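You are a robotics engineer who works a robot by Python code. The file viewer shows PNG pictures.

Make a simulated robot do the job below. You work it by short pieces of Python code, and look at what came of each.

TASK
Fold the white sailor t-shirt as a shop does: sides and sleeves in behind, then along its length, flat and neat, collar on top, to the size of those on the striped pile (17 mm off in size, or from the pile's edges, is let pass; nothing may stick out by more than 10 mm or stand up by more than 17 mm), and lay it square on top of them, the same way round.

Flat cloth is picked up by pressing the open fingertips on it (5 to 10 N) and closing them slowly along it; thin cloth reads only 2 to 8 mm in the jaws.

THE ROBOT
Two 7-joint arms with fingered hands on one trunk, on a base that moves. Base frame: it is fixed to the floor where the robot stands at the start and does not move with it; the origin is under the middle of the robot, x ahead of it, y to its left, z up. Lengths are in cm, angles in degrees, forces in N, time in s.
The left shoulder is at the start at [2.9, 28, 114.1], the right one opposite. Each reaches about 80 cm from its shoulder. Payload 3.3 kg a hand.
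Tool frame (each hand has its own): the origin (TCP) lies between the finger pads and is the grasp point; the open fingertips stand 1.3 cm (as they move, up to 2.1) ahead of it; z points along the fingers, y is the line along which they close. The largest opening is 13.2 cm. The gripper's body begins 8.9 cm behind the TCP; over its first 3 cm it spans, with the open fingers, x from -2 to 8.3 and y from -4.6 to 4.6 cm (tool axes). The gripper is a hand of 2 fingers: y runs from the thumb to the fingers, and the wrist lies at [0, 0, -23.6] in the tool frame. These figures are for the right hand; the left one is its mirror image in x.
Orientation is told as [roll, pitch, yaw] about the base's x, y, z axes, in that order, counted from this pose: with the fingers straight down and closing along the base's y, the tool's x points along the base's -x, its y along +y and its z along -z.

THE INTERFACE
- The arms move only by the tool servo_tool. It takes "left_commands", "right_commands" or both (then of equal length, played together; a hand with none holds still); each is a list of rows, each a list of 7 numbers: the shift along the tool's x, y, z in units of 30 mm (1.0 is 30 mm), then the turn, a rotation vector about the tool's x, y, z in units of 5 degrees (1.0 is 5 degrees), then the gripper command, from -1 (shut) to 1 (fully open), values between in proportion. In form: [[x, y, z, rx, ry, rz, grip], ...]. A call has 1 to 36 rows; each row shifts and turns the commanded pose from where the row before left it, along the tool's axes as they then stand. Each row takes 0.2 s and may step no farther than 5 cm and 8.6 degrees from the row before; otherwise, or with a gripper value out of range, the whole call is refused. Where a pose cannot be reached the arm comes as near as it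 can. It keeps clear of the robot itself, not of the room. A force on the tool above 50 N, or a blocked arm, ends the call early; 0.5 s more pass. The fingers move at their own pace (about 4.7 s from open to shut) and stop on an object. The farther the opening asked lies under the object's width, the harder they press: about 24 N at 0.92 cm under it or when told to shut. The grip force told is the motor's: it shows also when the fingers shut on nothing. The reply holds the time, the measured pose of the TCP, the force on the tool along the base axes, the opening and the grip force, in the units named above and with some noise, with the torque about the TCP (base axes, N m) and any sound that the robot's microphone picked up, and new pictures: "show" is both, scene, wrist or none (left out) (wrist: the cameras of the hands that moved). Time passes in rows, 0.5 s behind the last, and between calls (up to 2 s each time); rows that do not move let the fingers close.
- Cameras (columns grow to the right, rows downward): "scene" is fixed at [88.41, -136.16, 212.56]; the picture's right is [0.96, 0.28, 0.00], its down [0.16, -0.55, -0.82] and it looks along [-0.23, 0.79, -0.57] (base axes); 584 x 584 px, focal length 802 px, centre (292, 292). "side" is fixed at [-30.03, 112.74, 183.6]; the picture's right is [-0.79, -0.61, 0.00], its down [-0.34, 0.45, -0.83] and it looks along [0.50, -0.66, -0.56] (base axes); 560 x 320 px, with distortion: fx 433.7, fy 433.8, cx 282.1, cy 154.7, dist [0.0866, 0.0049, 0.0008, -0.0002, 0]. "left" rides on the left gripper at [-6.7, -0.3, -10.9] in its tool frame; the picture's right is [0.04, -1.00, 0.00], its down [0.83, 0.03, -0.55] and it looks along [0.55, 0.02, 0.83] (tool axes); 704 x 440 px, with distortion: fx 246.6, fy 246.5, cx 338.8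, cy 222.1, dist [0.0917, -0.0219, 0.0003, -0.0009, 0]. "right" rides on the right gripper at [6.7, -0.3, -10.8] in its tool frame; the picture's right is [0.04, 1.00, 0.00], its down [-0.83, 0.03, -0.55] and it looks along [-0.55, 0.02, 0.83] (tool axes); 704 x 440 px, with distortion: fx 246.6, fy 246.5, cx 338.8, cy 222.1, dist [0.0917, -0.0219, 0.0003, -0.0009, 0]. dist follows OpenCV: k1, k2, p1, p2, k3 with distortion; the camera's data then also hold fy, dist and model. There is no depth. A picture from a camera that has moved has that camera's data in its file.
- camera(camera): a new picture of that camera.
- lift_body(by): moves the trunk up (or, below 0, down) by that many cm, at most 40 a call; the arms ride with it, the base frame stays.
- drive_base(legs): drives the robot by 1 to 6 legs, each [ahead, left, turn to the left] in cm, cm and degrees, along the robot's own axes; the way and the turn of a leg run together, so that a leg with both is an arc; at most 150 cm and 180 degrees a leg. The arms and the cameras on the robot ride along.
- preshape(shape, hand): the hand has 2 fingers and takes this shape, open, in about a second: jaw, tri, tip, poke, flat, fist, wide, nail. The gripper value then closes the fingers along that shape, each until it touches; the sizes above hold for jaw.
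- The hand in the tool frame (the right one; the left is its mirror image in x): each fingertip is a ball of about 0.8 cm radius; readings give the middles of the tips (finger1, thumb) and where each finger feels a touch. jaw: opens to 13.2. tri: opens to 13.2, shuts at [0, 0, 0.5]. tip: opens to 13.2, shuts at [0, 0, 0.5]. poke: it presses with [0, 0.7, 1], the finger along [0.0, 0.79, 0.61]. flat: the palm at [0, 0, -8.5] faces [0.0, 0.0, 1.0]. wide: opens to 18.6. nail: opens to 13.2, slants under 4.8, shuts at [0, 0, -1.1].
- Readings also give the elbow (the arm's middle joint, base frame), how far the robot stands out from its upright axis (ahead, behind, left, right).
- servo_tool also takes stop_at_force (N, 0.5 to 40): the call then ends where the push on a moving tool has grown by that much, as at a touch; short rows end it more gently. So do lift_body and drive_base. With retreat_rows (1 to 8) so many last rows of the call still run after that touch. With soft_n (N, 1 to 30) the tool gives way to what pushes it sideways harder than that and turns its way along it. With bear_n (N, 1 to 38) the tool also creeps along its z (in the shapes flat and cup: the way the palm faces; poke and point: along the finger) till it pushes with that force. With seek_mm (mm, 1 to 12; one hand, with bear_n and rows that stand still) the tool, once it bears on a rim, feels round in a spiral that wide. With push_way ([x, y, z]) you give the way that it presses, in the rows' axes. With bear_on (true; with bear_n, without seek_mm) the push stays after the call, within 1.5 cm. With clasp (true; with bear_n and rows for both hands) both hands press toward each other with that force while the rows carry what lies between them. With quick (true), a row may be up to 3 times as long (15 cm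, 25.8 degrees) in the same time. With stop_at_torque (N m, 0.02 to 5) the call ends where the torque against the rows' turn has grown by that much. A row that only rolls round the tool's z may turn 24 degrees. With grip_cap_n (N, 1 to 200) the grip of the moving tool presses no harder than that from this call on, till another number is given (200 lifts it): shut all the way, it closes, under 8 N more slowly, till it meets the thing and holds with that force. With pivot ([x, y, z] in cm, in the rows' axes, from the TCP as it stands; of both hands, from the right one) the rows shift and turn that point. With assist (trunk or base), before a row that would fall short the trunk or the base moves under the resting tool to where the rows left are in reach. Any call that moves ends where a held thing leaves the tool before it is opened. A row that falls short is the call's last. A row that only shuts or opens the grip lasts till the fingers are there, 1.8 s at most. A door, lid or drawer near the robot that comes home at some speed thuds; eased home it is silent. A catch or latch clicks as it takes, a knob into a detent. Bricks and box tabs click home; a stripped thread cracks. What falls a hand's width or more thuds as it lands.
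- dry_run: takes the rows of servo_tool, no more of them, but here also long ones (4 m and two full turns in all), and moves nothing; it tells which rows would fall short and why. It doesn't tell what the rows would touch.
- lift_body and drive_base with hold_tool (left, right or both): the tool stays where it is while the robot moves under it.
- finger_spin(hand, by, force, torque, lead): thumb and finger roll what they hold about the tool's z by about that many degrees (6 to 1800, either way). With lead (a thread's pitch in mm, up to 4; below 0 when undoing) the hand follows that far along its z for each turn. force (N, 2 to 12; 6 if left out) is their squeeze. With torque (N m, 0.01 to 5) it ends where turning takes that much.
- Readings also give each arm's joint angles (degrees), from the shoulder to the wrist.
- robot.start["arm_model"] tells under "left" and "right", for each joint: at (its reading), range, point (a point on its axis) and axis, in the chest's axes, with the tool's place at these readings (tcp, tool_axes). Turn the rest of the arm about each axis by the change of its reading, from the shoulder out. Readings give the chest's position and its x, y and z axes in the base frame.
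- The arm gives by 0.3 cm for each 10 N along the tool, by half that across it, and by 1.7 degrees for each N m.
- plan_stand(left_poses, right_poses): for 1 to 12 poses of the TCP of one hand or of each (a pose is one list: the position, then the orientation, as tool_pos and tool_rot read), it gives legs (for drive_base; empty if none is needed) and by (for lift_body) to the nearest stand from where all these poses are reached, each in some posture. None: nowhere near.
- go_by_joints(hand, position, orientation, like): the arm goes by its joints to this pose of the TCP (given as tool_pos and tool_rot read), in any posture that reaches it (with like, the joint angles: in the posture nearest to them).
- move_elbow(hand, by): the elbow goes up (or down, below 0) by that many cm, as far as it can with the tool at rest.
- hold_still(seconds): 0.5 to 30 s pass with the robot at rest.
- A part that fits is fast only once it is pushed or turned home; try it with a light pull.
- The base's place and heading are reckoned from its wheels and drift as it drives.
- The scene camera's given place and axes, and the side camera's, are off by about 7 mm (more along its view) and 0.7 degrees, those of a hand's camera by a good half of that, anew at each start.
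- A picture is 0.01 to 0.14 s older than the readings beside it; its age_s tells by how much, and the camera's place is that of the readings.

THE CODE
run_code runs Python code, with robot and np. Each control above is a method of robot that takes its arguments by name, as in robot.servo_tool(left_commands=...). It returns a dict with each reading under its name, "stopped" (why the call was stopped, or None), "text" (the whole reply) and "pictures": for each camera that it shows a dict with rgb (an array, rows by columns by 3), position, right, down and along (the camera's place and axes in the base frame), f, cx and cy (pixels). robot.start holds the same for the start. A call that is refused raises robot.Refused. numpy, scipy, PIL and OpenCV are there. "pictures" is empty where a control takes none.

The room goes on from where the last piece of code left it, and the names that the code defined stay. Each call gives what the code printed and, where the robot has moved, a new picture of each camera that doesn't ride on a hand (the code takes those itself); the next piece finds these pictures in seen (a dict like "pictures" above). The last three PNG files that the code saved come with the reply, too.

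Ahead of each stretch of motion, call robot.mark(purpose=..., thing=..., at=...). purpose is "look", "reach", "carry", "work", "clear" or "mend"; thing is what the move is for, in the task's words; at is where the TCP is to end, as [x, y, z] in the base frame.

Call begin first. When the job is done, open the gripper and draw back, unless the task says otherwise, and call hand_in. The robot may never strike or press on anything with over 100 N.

Request:
begin()

```text
The code runs in /workdir/runs/start0.
t: 0.0
left_tool_pos: [29.03, 28.99, 101.88]
left_tool_rot: [-0.1, 0.1, 0.1]
left_force: [0.0, 0.0, 0.0]
left_ft_torque: [0.0, 0.0, 0.0]
left_width: 13.2
left_grip_force: 0.1
left_shape: jaw
left_fingertips: [[-0.03, 7.37, 0.56], [0.01, -7.53, 0.48]]
left_joint angles: [144.1, 45.4, -107.8, 129.4, -83.6, 39.8, -99.3]
left_elbow: [17.5, 46.9, 131.1]
right_tool_pos: [28.34, 1.7, 112.89]
right_tool_rot: [-0.1, 0.1, 0.0]
right_force: [0.0, 0.0, 0.0]
right_ft_torque: [0.0, 0.0, 0.0]
right_width: 13.2
right_grip_force: 0.2
right_shape: jaw
right_fingertips: [[0.05, 7.46, 0.49], [-0.08, -7.4, 0.55]]
right_joint angles: [154.7, -17.0, -103.2, 69.6, -83.9, 66.6, 82.8]
right_elbow: [16.0, -16.9, 137.7]
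trunk travel left (down, up): [-42.3, 33.8]
robot x, y, heading: [-0.35, 0.06, -0.2]
stands out: [38.0, 28.0, 54.0, 34.0]
chest position: [1.22, 0.2, 114.07]
chest axes: [[0.999, -0.0001, -0.0457], [0.0, 1.0, -0.0018], [0.0457, 0.0018, 0.999]]
at 0 s; pictures: scene, side
```

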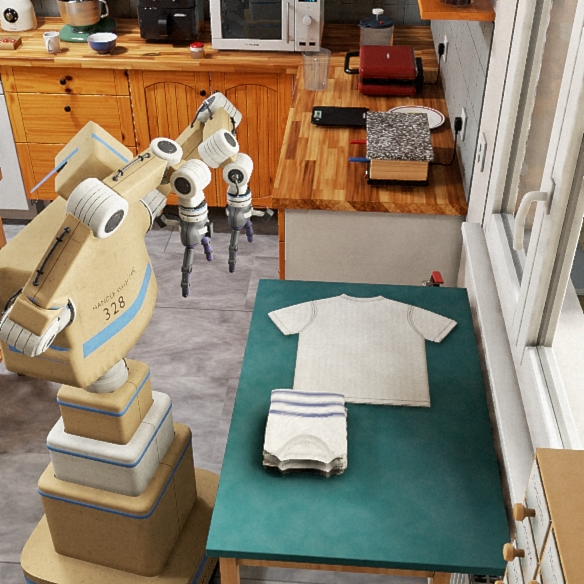

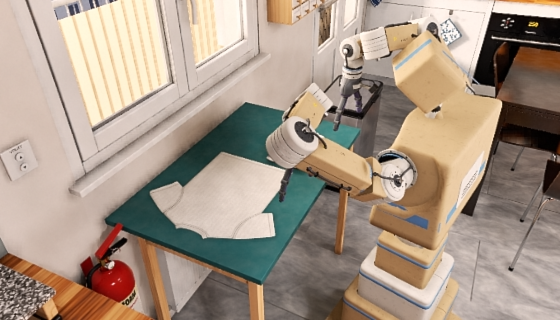

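```python
import cv2, os, json
from PIL import Image
print(robot.start.keys())
for k,v in robot.start.items():
    if k not in('pictures','text'): print(k, v)
P=robot.start['pictures']
for k,v in P.items():
    print(k,{a:b for a,b in v.items() if a!='rgb'})
sc=P['scene']['rgb']
Image.fromarray(sc).save('scene0.png')
Image.fromarray(sc[260:584,190:520]).resize((1320,1296),Image.LANCZOS).save('a.png')
Image.fromarray(P['side']['rgb'][80:320,90:390]).resize((1200,960),Image.LANCZOS).save('b.png')
print(os.listdir('.'))
```

```text
dict_keys(['stopped', 'text', 't', 'left_tool_pos', 'left_tool_rot', 'left_force', 'left_ft_torque', 'left_width', 'left_grip_force', 'left_shape', 'left_fingertips', 'left_joint angles', 'left_elbow', 'right_tool_pos', 'right_tool_rot', 'right_force', 'right_ft_torque', 'right_width', 'right_grip_force', 'right_shape', 'right_fingertips', 'right_joint angles', 'right_elbow', 'trunk travel left (down, up)', 'robot x, y, heading', 'stands out', 'chest position', 'chest axes', 'pictures', 'arm_model'])
stopped None
t 0.0
left_tool_pos [29.03, 28.99, 101.88]
left_tool_rot [-0.1, 0.1, 0.1]
left_force [0.0, 0.0, 0.0]
left_ft_torque [0.0, 0.0, 0.0]
left_width 13.2
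left_grip_force 0.1
left_shape jaw
left_fingertips [[-0.03, 7.37, 0.56], [0.01, -7.53, 0.48]]
left_joint angles [144.1, 45.4, -107.8, 129.4, -83.6, 39.8, -99.3]
left_elbow [17.5, 46.9, 131.1]
right_tool_pos [28.34, 1.7, 112.89]
right_tool_rot [-0.1, 0.1, 0.0]
right_force [0.0, 0.0, 0.0]
right_ft_torque [0.0, 0.0, 0.0]
right_width 13.2
right_grip_force 0.2
right_shape jaw
right_fingertips [[0.05, 7.46, 0.49], [-0.08, -7.4, 0.55]]
right_joint angles [154.7, -17.0, -103.2, 69.6, -83.9, 66.6, 82.8]
right_elbow [16.0, -16.9, 137.7]
trunk travel left (down, up) [-42.3, 33.8]
robot x, y, heading [-0.35, 0.06, -0.2]
stands out [38.0, 28.0, 54.0, 34.0]
chest position [1.22, 0.2, 114.07]
chest axes [[0.999, -0.0001, -0.0457], [0.0, 1.0, -0.0018], [0.0457, 0.0018, 0.999]]
arm_model {'left': {'at': [144.06, 45.4, -107.84, 129.44, -83.58, 39.83, -99.32], 'range': [[-66.0, 170.0], [-23.0, 147.0], [-147.0, 147.0], [2.0, 144.0], [-84.0, 84.0], [-115.0, 115.0], [-172.0, 172.0]], 'point': [[1.67, 21.21, 0.12], [1.67, 27.82, 0.13], [5.26, 34.03, 5.12], [15.45, 46.63, 17.8], [22.21, 27.8, 18.19], [26.93, 28.56, 12.97], [27.19, 28.57, 7.48]], 'axis': [[0.0001, -1.0, -0.0018], [-0.8113, -0.0011, 0.5847], [-0.4105, -0.7111, -0.5709], [0.6447, 0.2165, -0.7332], [-0.7267, -0.1242, -0.6756], [-0.1638, 0.9865, -0.0052], [-0.0469, -0.0025, 0.9989]], 'slides': [False, False, False, False, False, False, False], 'tcp': [28.04, 28.62, -10.64], 'tool_axes': [[-0.9989, -0.0019, -0.0469], [-0.002, 1.0, 0.0024], [0.0469, 0.0025, -0.9989]]}, 'right': {'at': [154.74, -17.0, -103.23, 69.62, -83.89, 66.6, 82.83], 'range': [[-66.0, 170.0], [-23.0, 147.0], [-147.0, 147.0], [2.0, 144.0], [-84.0, 84.0], [-115.0, 115.0], [-172.0, 172.0]], 'point': [[1.68, -21.62, 0.05], [1.68, -28.23, 0.03], [5.22, -25.69, 7.6], [13.73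, -17.12, 24.27], [19.12, 2.03, 26.33], [25.7, 1.23, 23.83], [25.96, 1.24, 18.34]], 'axis': [[0.0001, -1.0, -0.0018], [0.9056, 0.0008, -0.4242], [0.4056, 0.2909, 0.8665], [-0.91, 0.2181, 0.3527], [0.3501, -0.0517, 0.9353], [0.1241, 0.9922, 0.0084], [0.0473, 0.0026, -0.9989]], 'slides': [False, False, False, False, False, False, False], 'tcp': [26.81, 1.29, 0.22], 'tool_axes': [[-0.9989, -0.0006, -0.0473], [-0.0007, 1.0, 0.0025], [0.0473, 0.0026, -0.9989]]}}
scene {'position': array([  88.41, -136.16,  212.56]), 'right': array([0.9603, 0.2788, 0.    ]), 'down': array([ 0.1594, -0.549 , -0.8205]), 'along': array([-0.2288,  0.7879, -0.5717]), 'f': 802.3, 'cx': 292.0, 'cy': 292.0, 'age_s': 0.093}
right {'position': array([ 21.56,   1.41, 123.8 ]), 'right': array([-0.0421,  0.9991, -0.0017]), 'down': array([0.8323, 0.0361, 0.5531]), 'along': array([ 0.5528,  0.0218, -0.8331]), 'f': 246.6, 'cx': 338.8, 'cy': 222.1, 'fy': 246.5, 'dist': array([ 0.0917, -0.0219,  0.0003, -0.0009,  0.    ]), 'model': 'radial', 'age_s': 0.069}
left {'position': array([ 35.68,  28.69, 112.75]), 'right': array([-0.0385, -0.9992,  0.0018]), 'down': array([-0.8326,  0.0331,  0.5529]), 'along': array([-0.5525,  0.0199, -0.8333]), 'f': 246.6, 'cx': 338.8, 'cy': 222.1, 'fy': 246.5, 'dist': array([ 0.0917, -0.0219,  0.0003, -0.0009,  0.    ]), 'model': 'radial', 'age_s': 0.072}
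side {'position': array([-30.03, 112.74, 183.6 ]), 'right': array([-0.7942, -0.6076,  0.    ]), 'down': array([-0.3419,  0.4469, -0.8267]), 'along': array([ 0.5023, -0.6566, -0.5626]), 'f': 433.7, 'cx': 282.1, 'cy': 154.7, 'fy': 433.8, 'dist': array([ 0.0866,  0.0049,  0.0008, -0.0002,  0.    ]), 'model': 'radial', 'age_s': 0.08}
['now.json', '.link', '.new', 'a.png', '.mark', '.shown', 'scene0.png', 'printed.txt', 'pics', 'b.png']
at 0 s; pictures: scene0.png, a.png, b.png
```

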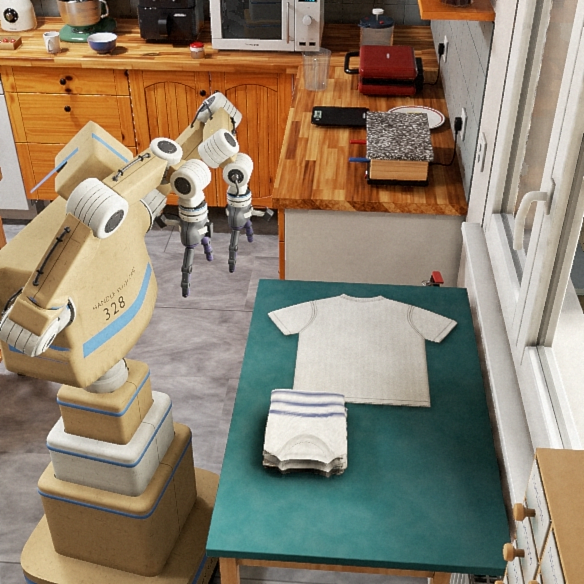

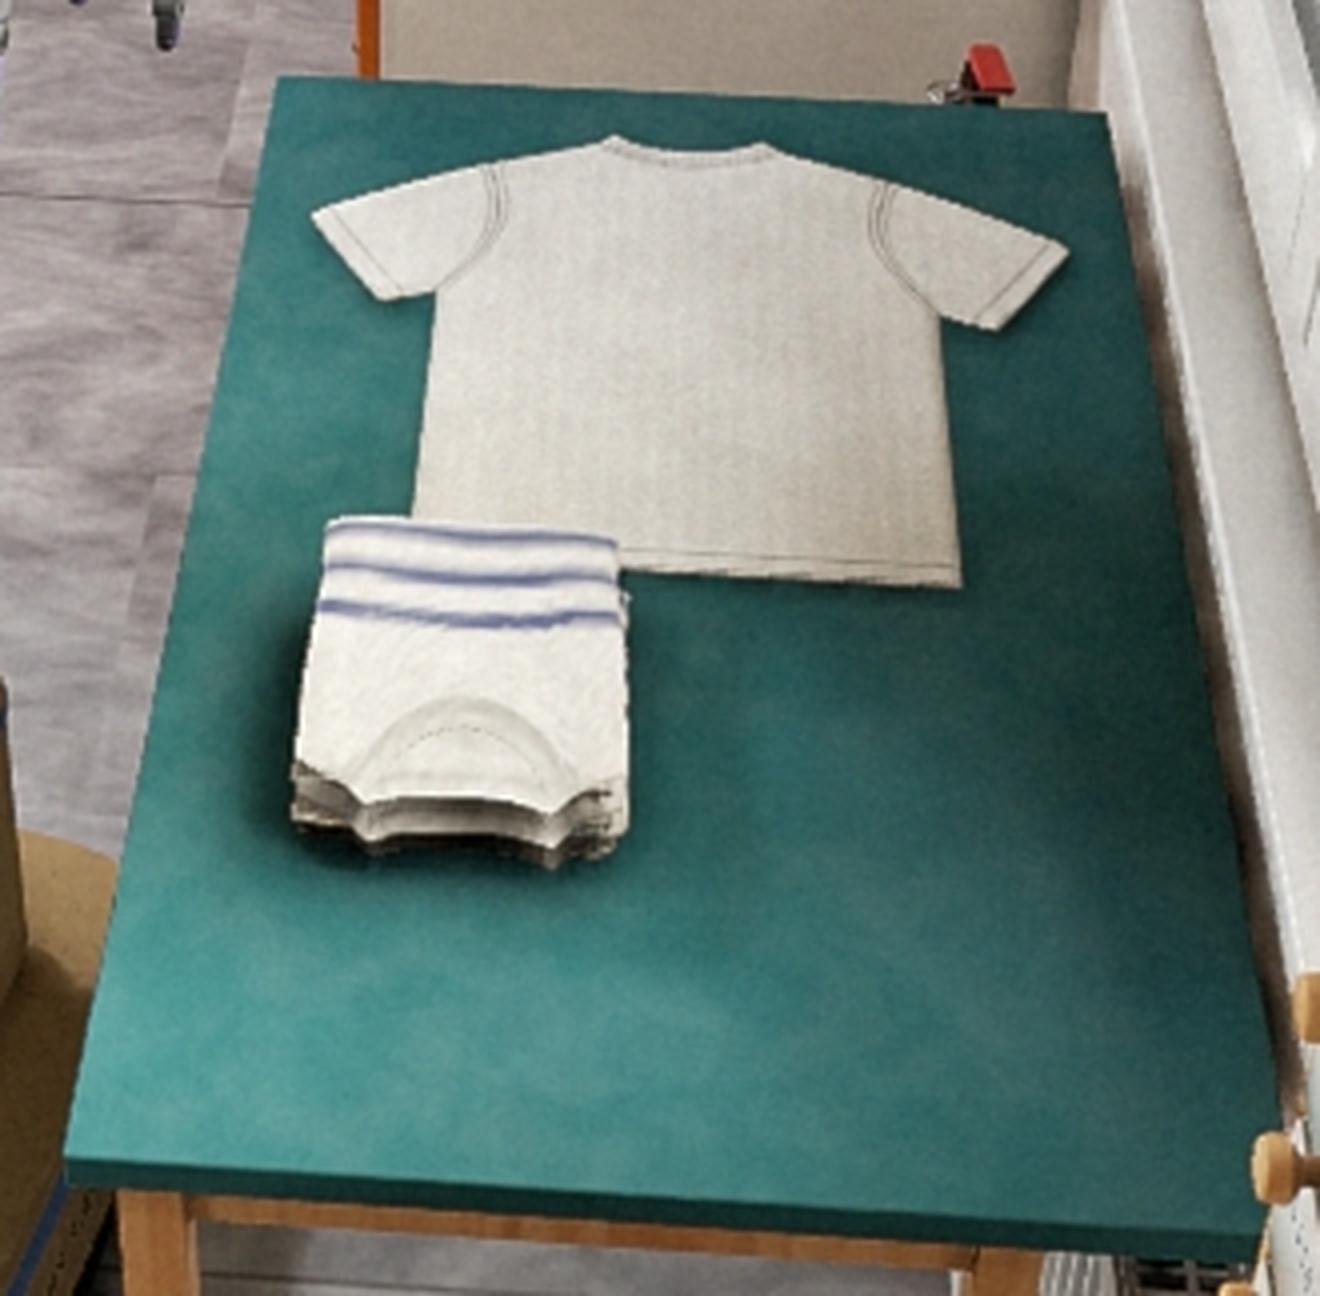

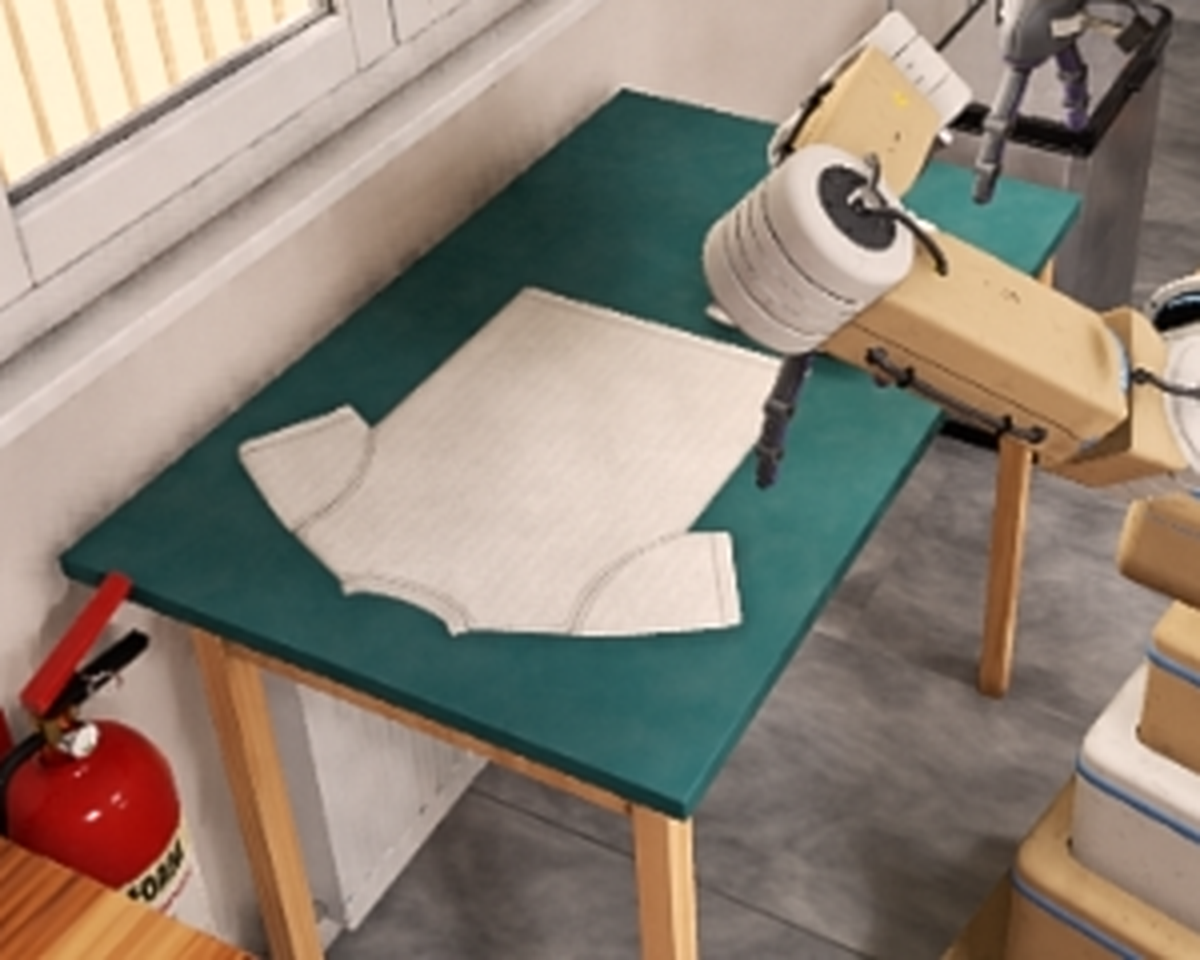

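```python
def Kmat(c): return np.array([[c['f'],0,c['cx']],[0,c.get('fy',c['f']),c['cy']],[0,0,1.]])
def Rc(c):
    R=np.array([c['right'],c['down'],c['along']],float)
    u,s,vt=np.linalg.svd(R); return u@vt
def ray(c,uv):
    uv=np.array(uv,float).reshape(-1,1,2)
    n=cv2.undistortPoints(uv,Kmat(c),np.array(c.get('dist',np.zeros(5)),float)).reshape(-1,2)
    d=np.c_[n,np.ones(len(n))]@Rc(c)
    return d/np.linalg.norm(d,axis=1)[:,None]
def onz(c,uv,z):
    d=ray(c,uv); p=np.array(c['position'],float)
    t=(z-p[2])/d[:,2]
    return p+d*t[:,None]
def proj(c,X):
    X=np.array(X,float).reshape(-1,3)
    Xc=(X-np.array(c['position']))@Rc(c).T
    uv,_=cv2.projectPoints(Xc,np.zeros(3),np.zeros(3),Kmat(c),np.array(c.get('dist',np.zeros(5)),float))
    return uv.reshape(-1,2)
def tri(obs):
    A=np.zeros((3,3));b=np.zeros(3);L=[]
    for c,uv in obs:
        d=ray(c,uv)[0];p=np.array(c['position'],float);M=np.eye(3)-np.outer(d,d);A+=M;b+=M@p;L.append((M,p))
    X=np.linalg.solve(A,b)
    return X,[round(float(np.linalg.norm(M@(X-p))),2) for M,p in L]
np.set_printoptions(precision=2,suppress=True,linewidth=150)
A=lambda u,v:(190+(u+.5)/4-.5,260+(v+.5)/4-.5)
B=lambda u,v:(90+(u+.5)/4-.5,80+(v+.5)/4-.5)
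pairs={'t_farleft':(A(1107,114),B(62,558)),'t_nearleft':(A(277,76),B(686,806)),'t_nearright':(A(66,1157),B(1080,195)),
'hem far':(A(962,588),B(528,288)),'slv far top':(A(1069,250),B(239,448)),'slv far bot':(A(996,330),B(349,407)),
'slv near top':(A(311,215),B(742,624)),'slv near bot':(A(385,300),B(729,533)),'neck near':(A(614,135),B(455,635)),'neck far':(A(765,143),B(346,594)),'pit far':(A(940,316),B(373,428)),'pit near':(A(437,291),B(690,531))}
for k,(a,b) in pairs.items(): print(k,*tri([(P['scene'],a),(P['side'],b)]))
Image.fromarray(P['right']['rgb']).resize((1408,880),Image.LANCZOS).save('a.png')
Image.fromarray(P['left']['rgb']).resize((1408,880),Image.LANCZOS).save('b.png')
```

```text
t_farleft [84.06 60.86 81.72] [0.66, 0.66]
t_nearleft [25.39 48.99 81.48] [0.85, 0.85]
t_nearright [ 45.07 -44.68  81.89] [0.65, 0.65]
hem far [81.24  7.9  82.11] [0.7, 0.7]
slv far top [83.44 43.05 82.26] [0.76, 0.76]
slv far bot [79.99 32.98 82.33] [0.88, 0.88]
slv near top [33.18 32.57 82.04] [0.8, 0.8]
slv near bot [40.77 24.78 82.15] [0.78, 0.78]
neck near [50.82 47.67 82.13] [0.7, 0.7]
neck far [61.31 49.8  82.13] [0.74, 0.74]
pit far [76.17 33.6  82.1 ] [0.78, 0.78]
pit near [43.72 26.65 82.13] [0.69, 0.69]
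at 0 s; pictures: a.png, b.png
```

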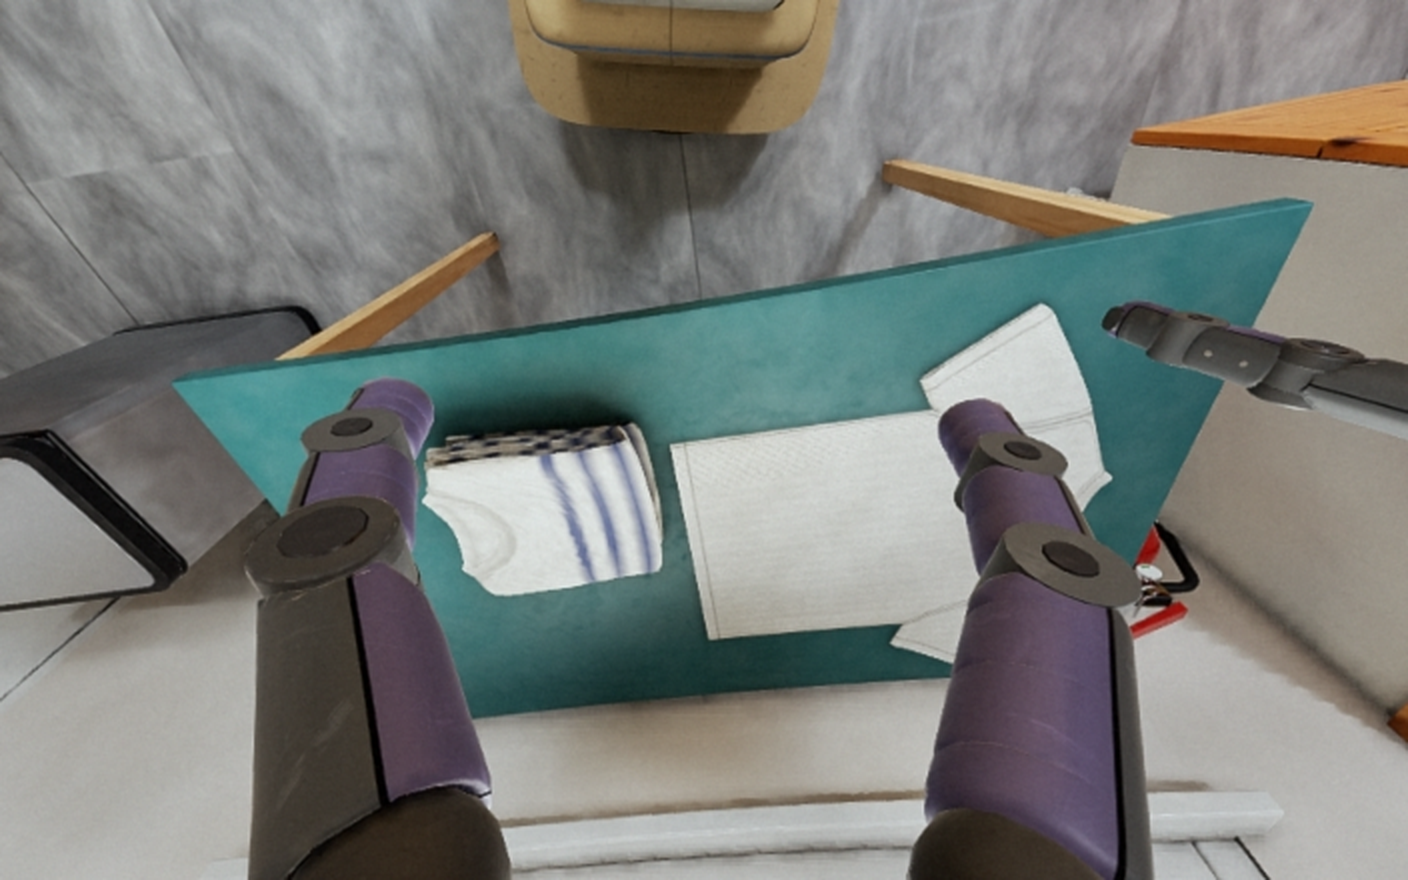

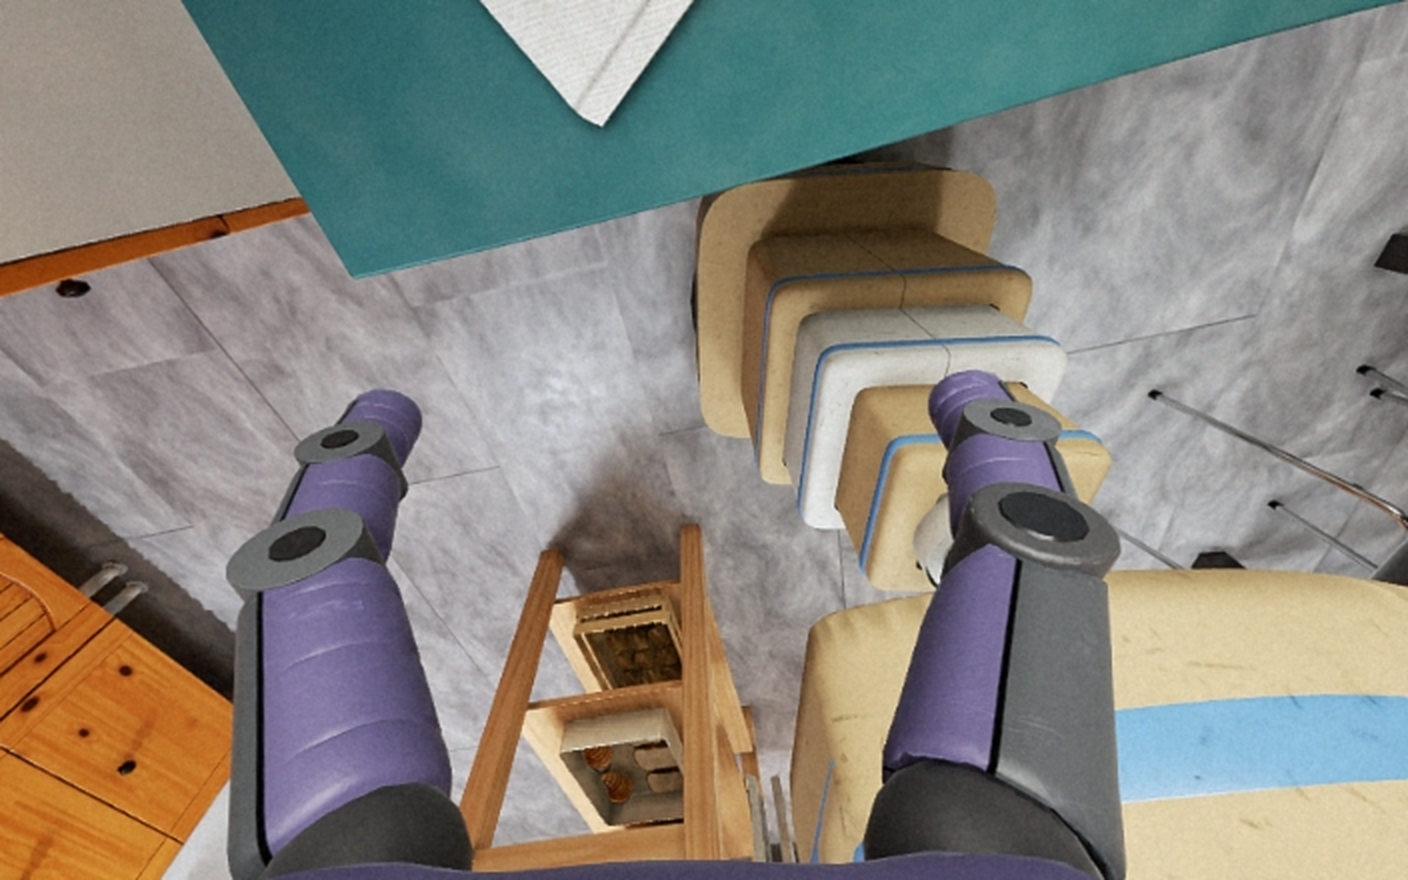

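```python
def crop(img,x0,y0,x1,y1,s,name,grid=10):
    im=cv2.resize(img[y0:y1,x0:x1],None,fx=s,fy=s,interpolation=cv2.INTER_CUBIC)
    im=np.ascontiguousarray(im)
    if grid:
        for x in range((x0//grid+1)*grid,x1,grid):
            u=int((x-x0+.5)*s); cv2.line(im,(u,0),(u,8),(255,0,0),1); 
            if (x//grid)%2==0: cv2.putText(im,str(x),(u-12,20),0,0.4,(255,0,0),1)
        for y in range((y0//grid+1)*grid,y1,grid):
            v=int((y-y0+.5)*s); cv2.line(im,(0,v),(8,v),(255,0,0),1)
            if (y//grid)%2==0: cv2.putText(im,str(y),(10,v+4),0,0.4,(255,0,0),1)
    Image.fromarray(im).save(name)
crop(P['right']['rgb'],200,195,370,330,8,'a.png')
crop(P['scene']['rgb'],250,375,370,490,10,'b.png')
crop(P['right']['rgb'],430,90,670,350,5,'c.png')
```

```text
at 0 s; pictures: a.png, b.png, c.png
```

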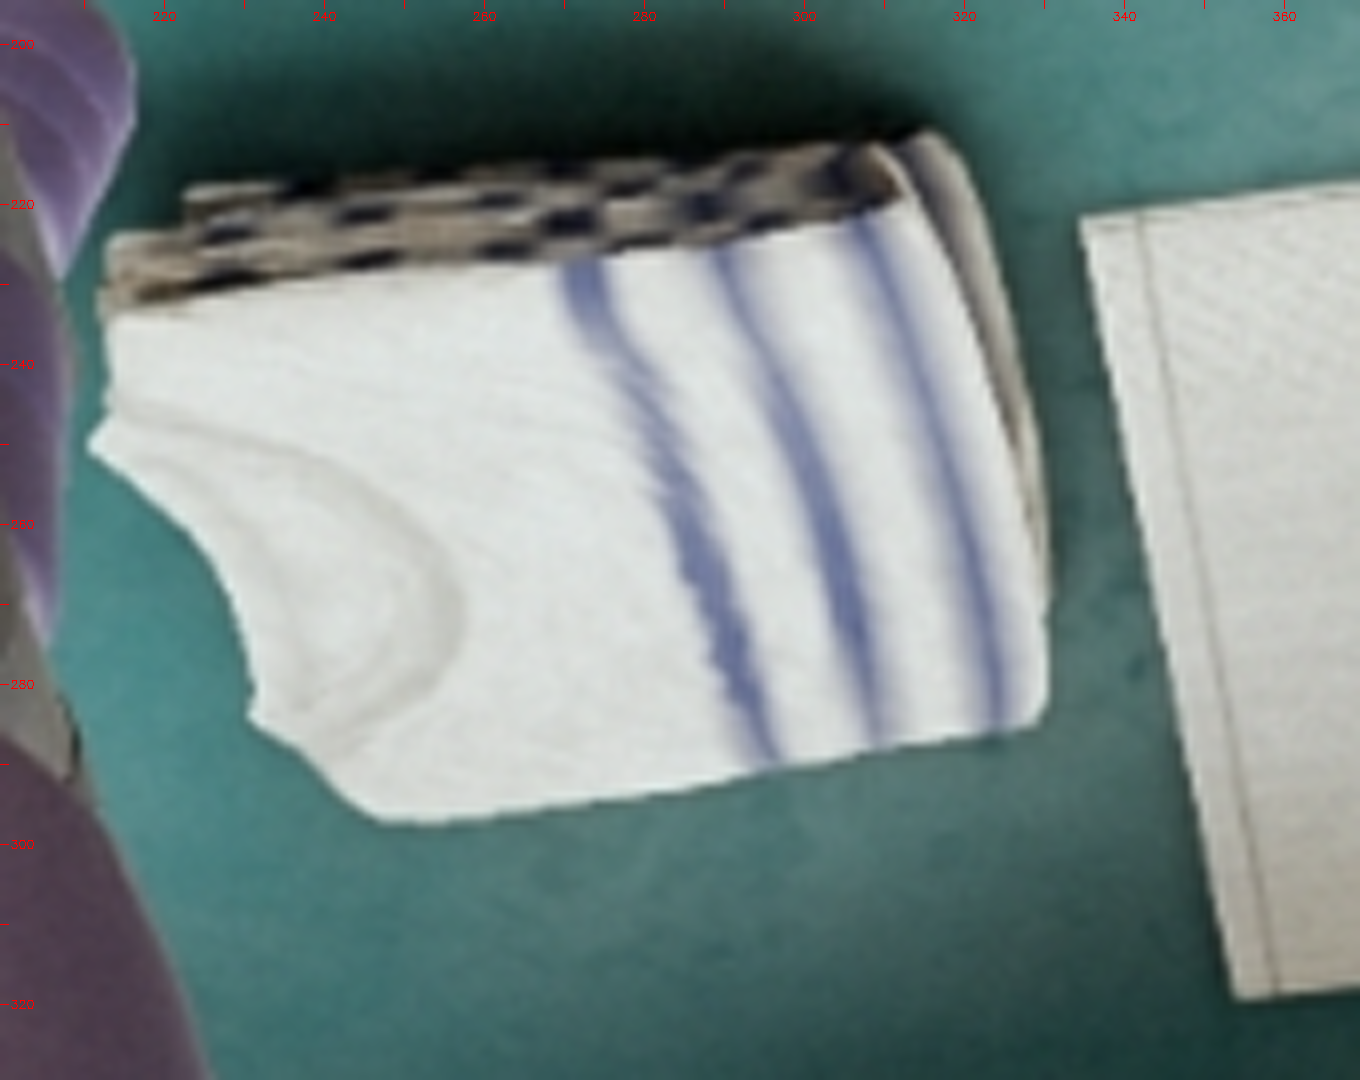

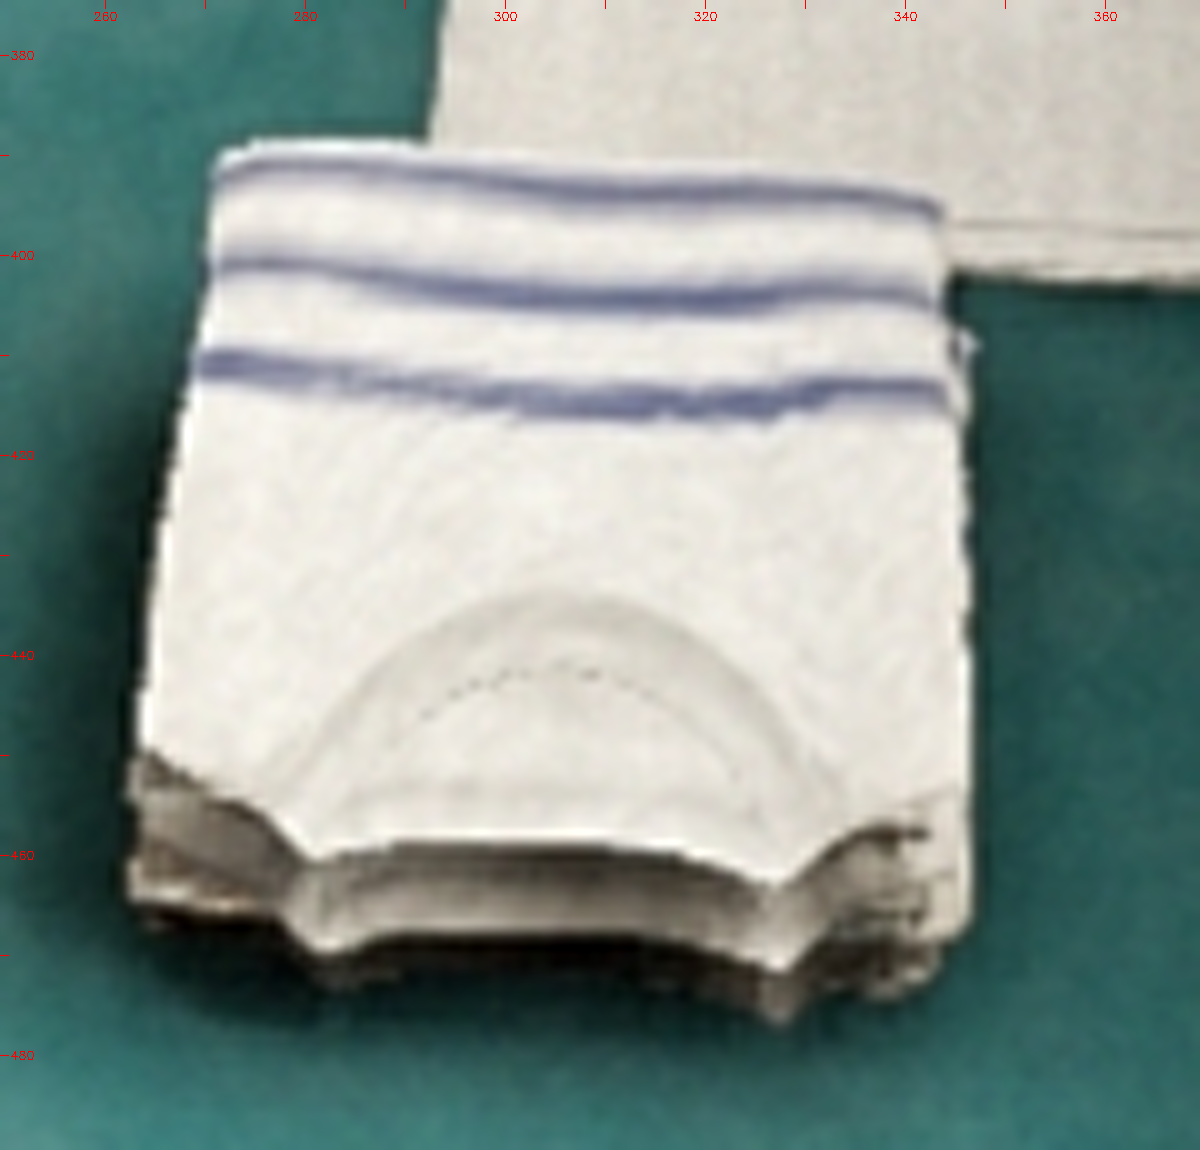

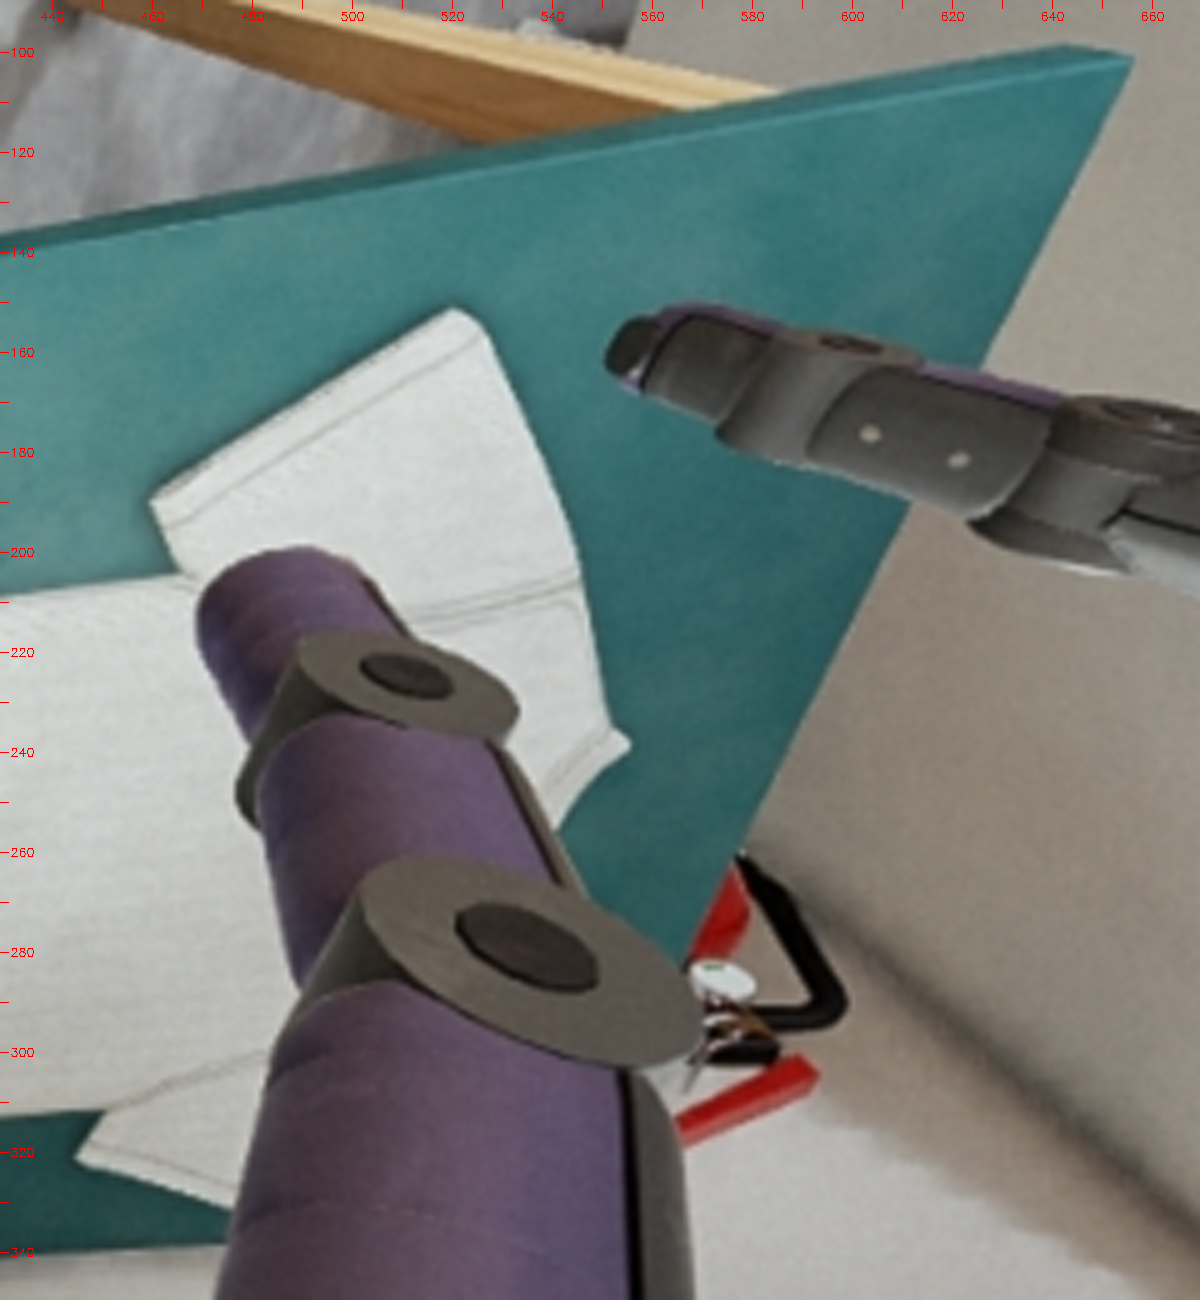

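```python
from scipy.optimize import least_squares
from scipy.spatial.transform import Rotation as Rot
Cr=lambda x0,y0,s:(lambda u,v:(x0+(u+.5)/s-.5,y0+(v+.5)/s-.5))
Ra=Cr(200,195,8);Sb=Cr(250,375,10);Rcc=Cr(430,90,5);H=Cr(0,0,2)
obs={
't_farleft':{'scene':A(1107,114),'side':B(62,558)},
't_nearleft':{'scene':A(277,76),'side':B(686,806),'right':Rcc(1134,59),'left':H(353,277)},
't_nearright':{'scene':A(66,1157),'side':B(1080,195),'right':H(172,382)},
'hem far':{'scene':A(962,588),'side':B(528,288),'right':Ra(1235,1000)},
'slv far top':{'scene':A(1069,250),'side':B(239,448)},
'slv far bot':{'scene':A(996,330),'side':B(349,407),'right':Rcc(75,1158)},
'slv near top':{'scene':A(311,215),'side':B(742,624),'right':Rcc(458,308),'left':H(601,126)},
'slv near bot':{'scene':A(385,300),'side':B(729,533),'right':Rcc(150,500)},
'neck near':{'scene':A(614,135),'side':B(455,635),'right':Rcc(632,745)},
'neck far':{'scene':A(765,143),'side':B(346,594)},
'pit far':{'scene':A(940,316),'side':B(373,428),'right':Rcc(105,1109)},
'pit near':{'scene':A(437,291),'side':B(690,531),'right':Rcc(178,573)},
'p neck near':{'scene':Sb(312,862),'right':Ra(88,447)},
'p neck far':{'scene':Sb(775,886),'right':Ra(247,716)},
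'p sh near':{'scene':Sb(140,748),'right':Ra(108,318)},
'p stripe3 near':{'scene':Sb(197,365),'right':Ra(582,258)},
'p stripe3 far':{'scene':Sb(948,393),'right':Ra(768,768)},
'p stripe2 near':{'scene':Sb(210,268),'right':Ra(722,248)},
'p stripe2 far':{'scene':Sb(944,303),'right':Ra(880,748)},
}
cams=['scene','side','right','left']
def adj(c,d):
    c=dict(c);R=Rot.from_rotvec(np.radians(d[3:])).as_matrix()
    c['position']=np.array(c['position'])+d[:3]
    for k in('right','down','along'):c[k]=R@np.array(c[k])
    return c
names=list(obs)
X0=np.array([tri([(P[c],uv) for c,uv in obs[n].items()])[0] for n in names])
def res(x):
    d=x[:24].reshape(4,6);X=x[25:].reshape(-1,3);zt=x[24];r=[]
    C={c:adj(P[c],d[i]) for i,c in enumerate(cams)}
    for n,p in zip(names,X):
        for c,uv in obs[n].items(): r+=list((proj(C[c],p)[0]-uv)/0.5)
        if n.startswith('t_'): r.append((p[2]-zt)/0.05)
        elif not n.startswith('p '): r.append((p[2]-zt-0.5)/0.2)
    for i in range(4):
        s=1 if i<2 else .55
        r+=list(d[i,:3]/(0.6*s))+list(d[i,3:]/(0.5*s))
    return np.array(r)
sol=least_squares(res,np.r_[np.zeros(24),82,X0.ravel()],loss='soft_l1')
D=sol.x[:24].reshape(4,6);print(D,sol.x[24],sol.cost)
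X=dict(zip(names,sol.x[25:].reshape(-1,3)))
C={c:adj(P[c],D[i]) for i,c in enumerate(cams)}
for n in names: print(n,X[n],[np.round(proj(C[c],X[n])[0]-uv,1) for c,uv in obs[n].items()])
e=X['t_nearleft']-X['t_nearright'];print(np.degrees(np.arctan2(e[1],e[0]))-90, np.linalg.norm(e))
```

```text
[[ 0.27 -0.11  0.02 -0.16 -0.19 -0.5 ]
 [ 0.68 -0.03 -0.07  0.45  0.17 -0.19]
 [ 0.06 -0.07 -0.03  0.14  0.02 -0.03]
 [-0.46  0.11  0.04  0.04  0.12  0.22]] 80.17176780797259 9.059743611109974
t_farleft [86.   60.99 80.17] [array([-0. ,  0.1]), array([-0.1,  0. ])]
t_nearleft [26.81 49.43 80.15] [array([ 0.3, -0.2]), array([-0.1, -0.3]), array([0.1, 0.1]), array([0.1, 0.2])]
t_nearright [ 45.53 -44.16  80.18] [array([-0.1,  0.1]), array([0.3, 0.1]), array([0.1, 0.1])]
hem far [82.6   8.07 80.64] [array([-0. , -0.2]), array([-0.3, -0.1]), array([-0.3, -0.2])]
slv far top [85.16 43.13 80.73] [array([0.1, 0. ]), array([0.1, 0.2])]
slv far bot [81.56 33.02 80.8 ] [array([ 0.4, -0. ]), array([0.4, 0.2]), array([ 0.1, -0.1])]
slv near top [34.43 32.92 80.68] [array([-0.,  0.]), array([ 0.1, -0.2]), array([-0. , -0.2]), array([-0.1, -0.1])]
slv near bot [41.92 25.15 80.68] [array([-0.2,  0.1]), array([0.1, 0.2]), array([0.1, 0.3])]
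neck near [52.4  47.92 80.69] [array([-0.1,  0.1]), array([-0.3, -0.2]), array([ 0. , -0.1])]
neck far [62.95 49.99 80.66] [array([-0., -0.]), array([-0., -0.])]
pit far [77.71 33.68 80.61] [array([0., 0.]), array([0.2, 0.1]), array([0.1, 0.2])]
pit near [44.94 27.12 80.71] [array([-0.3, -0.2]), array([-0.4,  0.2]), array([-0.2,  0. ])]
p neck near [ 54.64 -22.48  85.48] [array([ 0.4, -0.2]), array([-0.2, -0.3])]
p neck far [ 64.18 -20.49  85.45] [array([ 0., -0.]), array([-0., -0.])]
p sh near [ 50.29 -20.81  85.99] [array([ 0.3, -0.1]), array([-0.1, -0.2])]
p stripe3 near [48.01 -9.69 86.36] [array([-0.4,  0.2]), array([0.2, 0.3])]
p stripe3 far [64.63 -6.27 86.67] [array([-0.2,  0.2]), array([0.2, 0.2])]
p stripe2 near [47.47 -6.52 86.44] [array([ 0.1, -0.1]), array([-0.1, -0.1])]
p stripe2 far [63.89 -3.24 86.52] [array([-0.1,  0.1]), array([0.1, 0.1])]
11.311268676806804 95.44597637661205
at 0 s; pictures: none, as the robot has not moved
```

```python
TH=np.radians(11.3)
U=np.array([np.cos(TH),np.sin(TH),0]);V=np.array([-np.sin(TH),np.cos(TH),0]);Z=np.array([0,0,1.])
RT=np.array([U,V,Z]).T
toT=lambda p:np.array(p,float)@RT
toB=lambda p:np.array(p,float)@RT.T
for n in names: print(n,toT(X[n]))
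print('hem near',toT(onz(C['right'],Ra(1081,217),80.65)))
def ortho(c,z,u0,u1,v0,v1,s=15,name=None,step=5,img=None,pts=None,lines=None):
    # picture: right = +u, up = +v
    us=u0+(np.arange(int((u1-u0)*s))+.5)/s; vs=v1-(np.arange(int((v1-v0)*s))+.5)/s
    uu,vv=np.meshgrid(us,vs)
    Xw=toB(np.c_[uu.ravel(),vv.ravel(),np.full(uu.size,z)])
    Xc=(Xw-np.array(c['position']))@Rc(c).T
    ok=Xc[:,2]>1
    x=Xc[:,0]/np.maximum(Xc[:,2],1e-3);y=Xc[:,1]/np.maximum(Xc[:,2],1e-3);r2=x*x+y*y
    k1,k2,p1,p2,k3=np.array(c.get('dist',np.zeros(5)))
    f=1+k1*r2+k2*r2*r2
    xd=x*f+2*p1*x*y+p2*(r2+2*x*x);yd=y*f+p1*(r2+2*y*y)+2*p2*x*y
    mx=c['f']*xd+c['cx'];my=c.get('fy',c['f'])*yd+c['cy']
    bad=(~ok)|(r2>3.5);mx[bad]=-10;my[bad]=-10
    im=cv2.remap(c['rgb'] if img is None else img,mx.reshape(uu.shape).astype('f4'),my.reshape(uu.shape).astype('f4'),cv2.INTER_CUBIC)
    raw=im.copy()
    if step:
        ov=im.copy()
        for u in range(int(np.ceil(u0/step))*step,int(u1)+1,step):
            X_=int((u-u0)*s);cv2.line(ov,(X_,0),(X_,im.shape[0]),(255,0,0),1);cv2.putText(im,str(u),(X_+2,12),0,0.45,(255,255,0),1);cv2.putText(ov,str(u),(X_+2,12),0,0.45,(255,255,0),1)
        for v in range(int(np.ceil(v0/step))*step,int(v1)+1,step):
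            Y_=int((v1-v)*s);cv2.line(ov,(0,Y_),(im.shape[1],Y_),(255,0,0),1);cv2.putText(im,str(v),(2,Y_-2),0,0.45,(255,255,0),1);cv2.putText(ov,str(v),(2,Y_-2),0,0.45,(255,255,0),1)
        im=cv2.addWeighted(im,.7,ov,.3,0)
    if pts is not None:
        for p in pts: cv2.circle(im,(int((p[0]-u0)*s),int((v1-p[1])*s)),4,(255,0,255),1)
    if lines is not None:
        for L in lines: cv2.polylines(im,[np.array([[(p[0]-u0)*s,(v1-p[1])*s] for p in L]).astype(np.int32)],False,(255,128,0),1)
    if name: Image.fromarray(im).save(name)
    return im
_=ortho(C['scene'],80.65,33,98,-40,46,15,'a.png')
i1=ortho(C['scene'],86.2,38,70,-40,-5,25);i2=ortho(C['right'],86.2,38,70,-40,-5,25)
Image.fromarray(np.hstack([i1,i2])).save('b.png')
_=ortho(C['right'],80.65,33,98,-40,46,15,'c.png')
```

```text
t_farleft [96.29 42.95 80.17]
t_nearleft [35.97 43.22 80.15]
t_nearright [ 35.99 -52.23  80.18]
hem far [82.58 -8.27 80.64]
slv far top [91.96 25.6  80.73]
slv far bot [86.45 16.4  80.8 ]
slv near top [40.21 25.53 80.68]
slv near bot [46.03 16.45 80.68]
neck near [60.77 36.72 80.69]
neck far [71.53 36.69 80.66]
pit far [82.8  17.8  80.61]
pit near [49.39 17.79 80.71]
p neck near [ 49.17 -32.75  85.48]
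p neck far [ 58.92 -32.67  85.45]
p sh near [ 45.24 -30.26  85.99]
p stripe3 near [ 45.18 -18.91  86.36]
p stripe3 far [ 62.15 -18.81  86.67]
p stripe2 near [ 45.28 -15.7   86.44]
p stripe2 far [ 62.02 -15.69  86.52]
hem near [[49.5  -8.16 80.65]]
at 0 s; pictures: a.png, b.png, c.png
```

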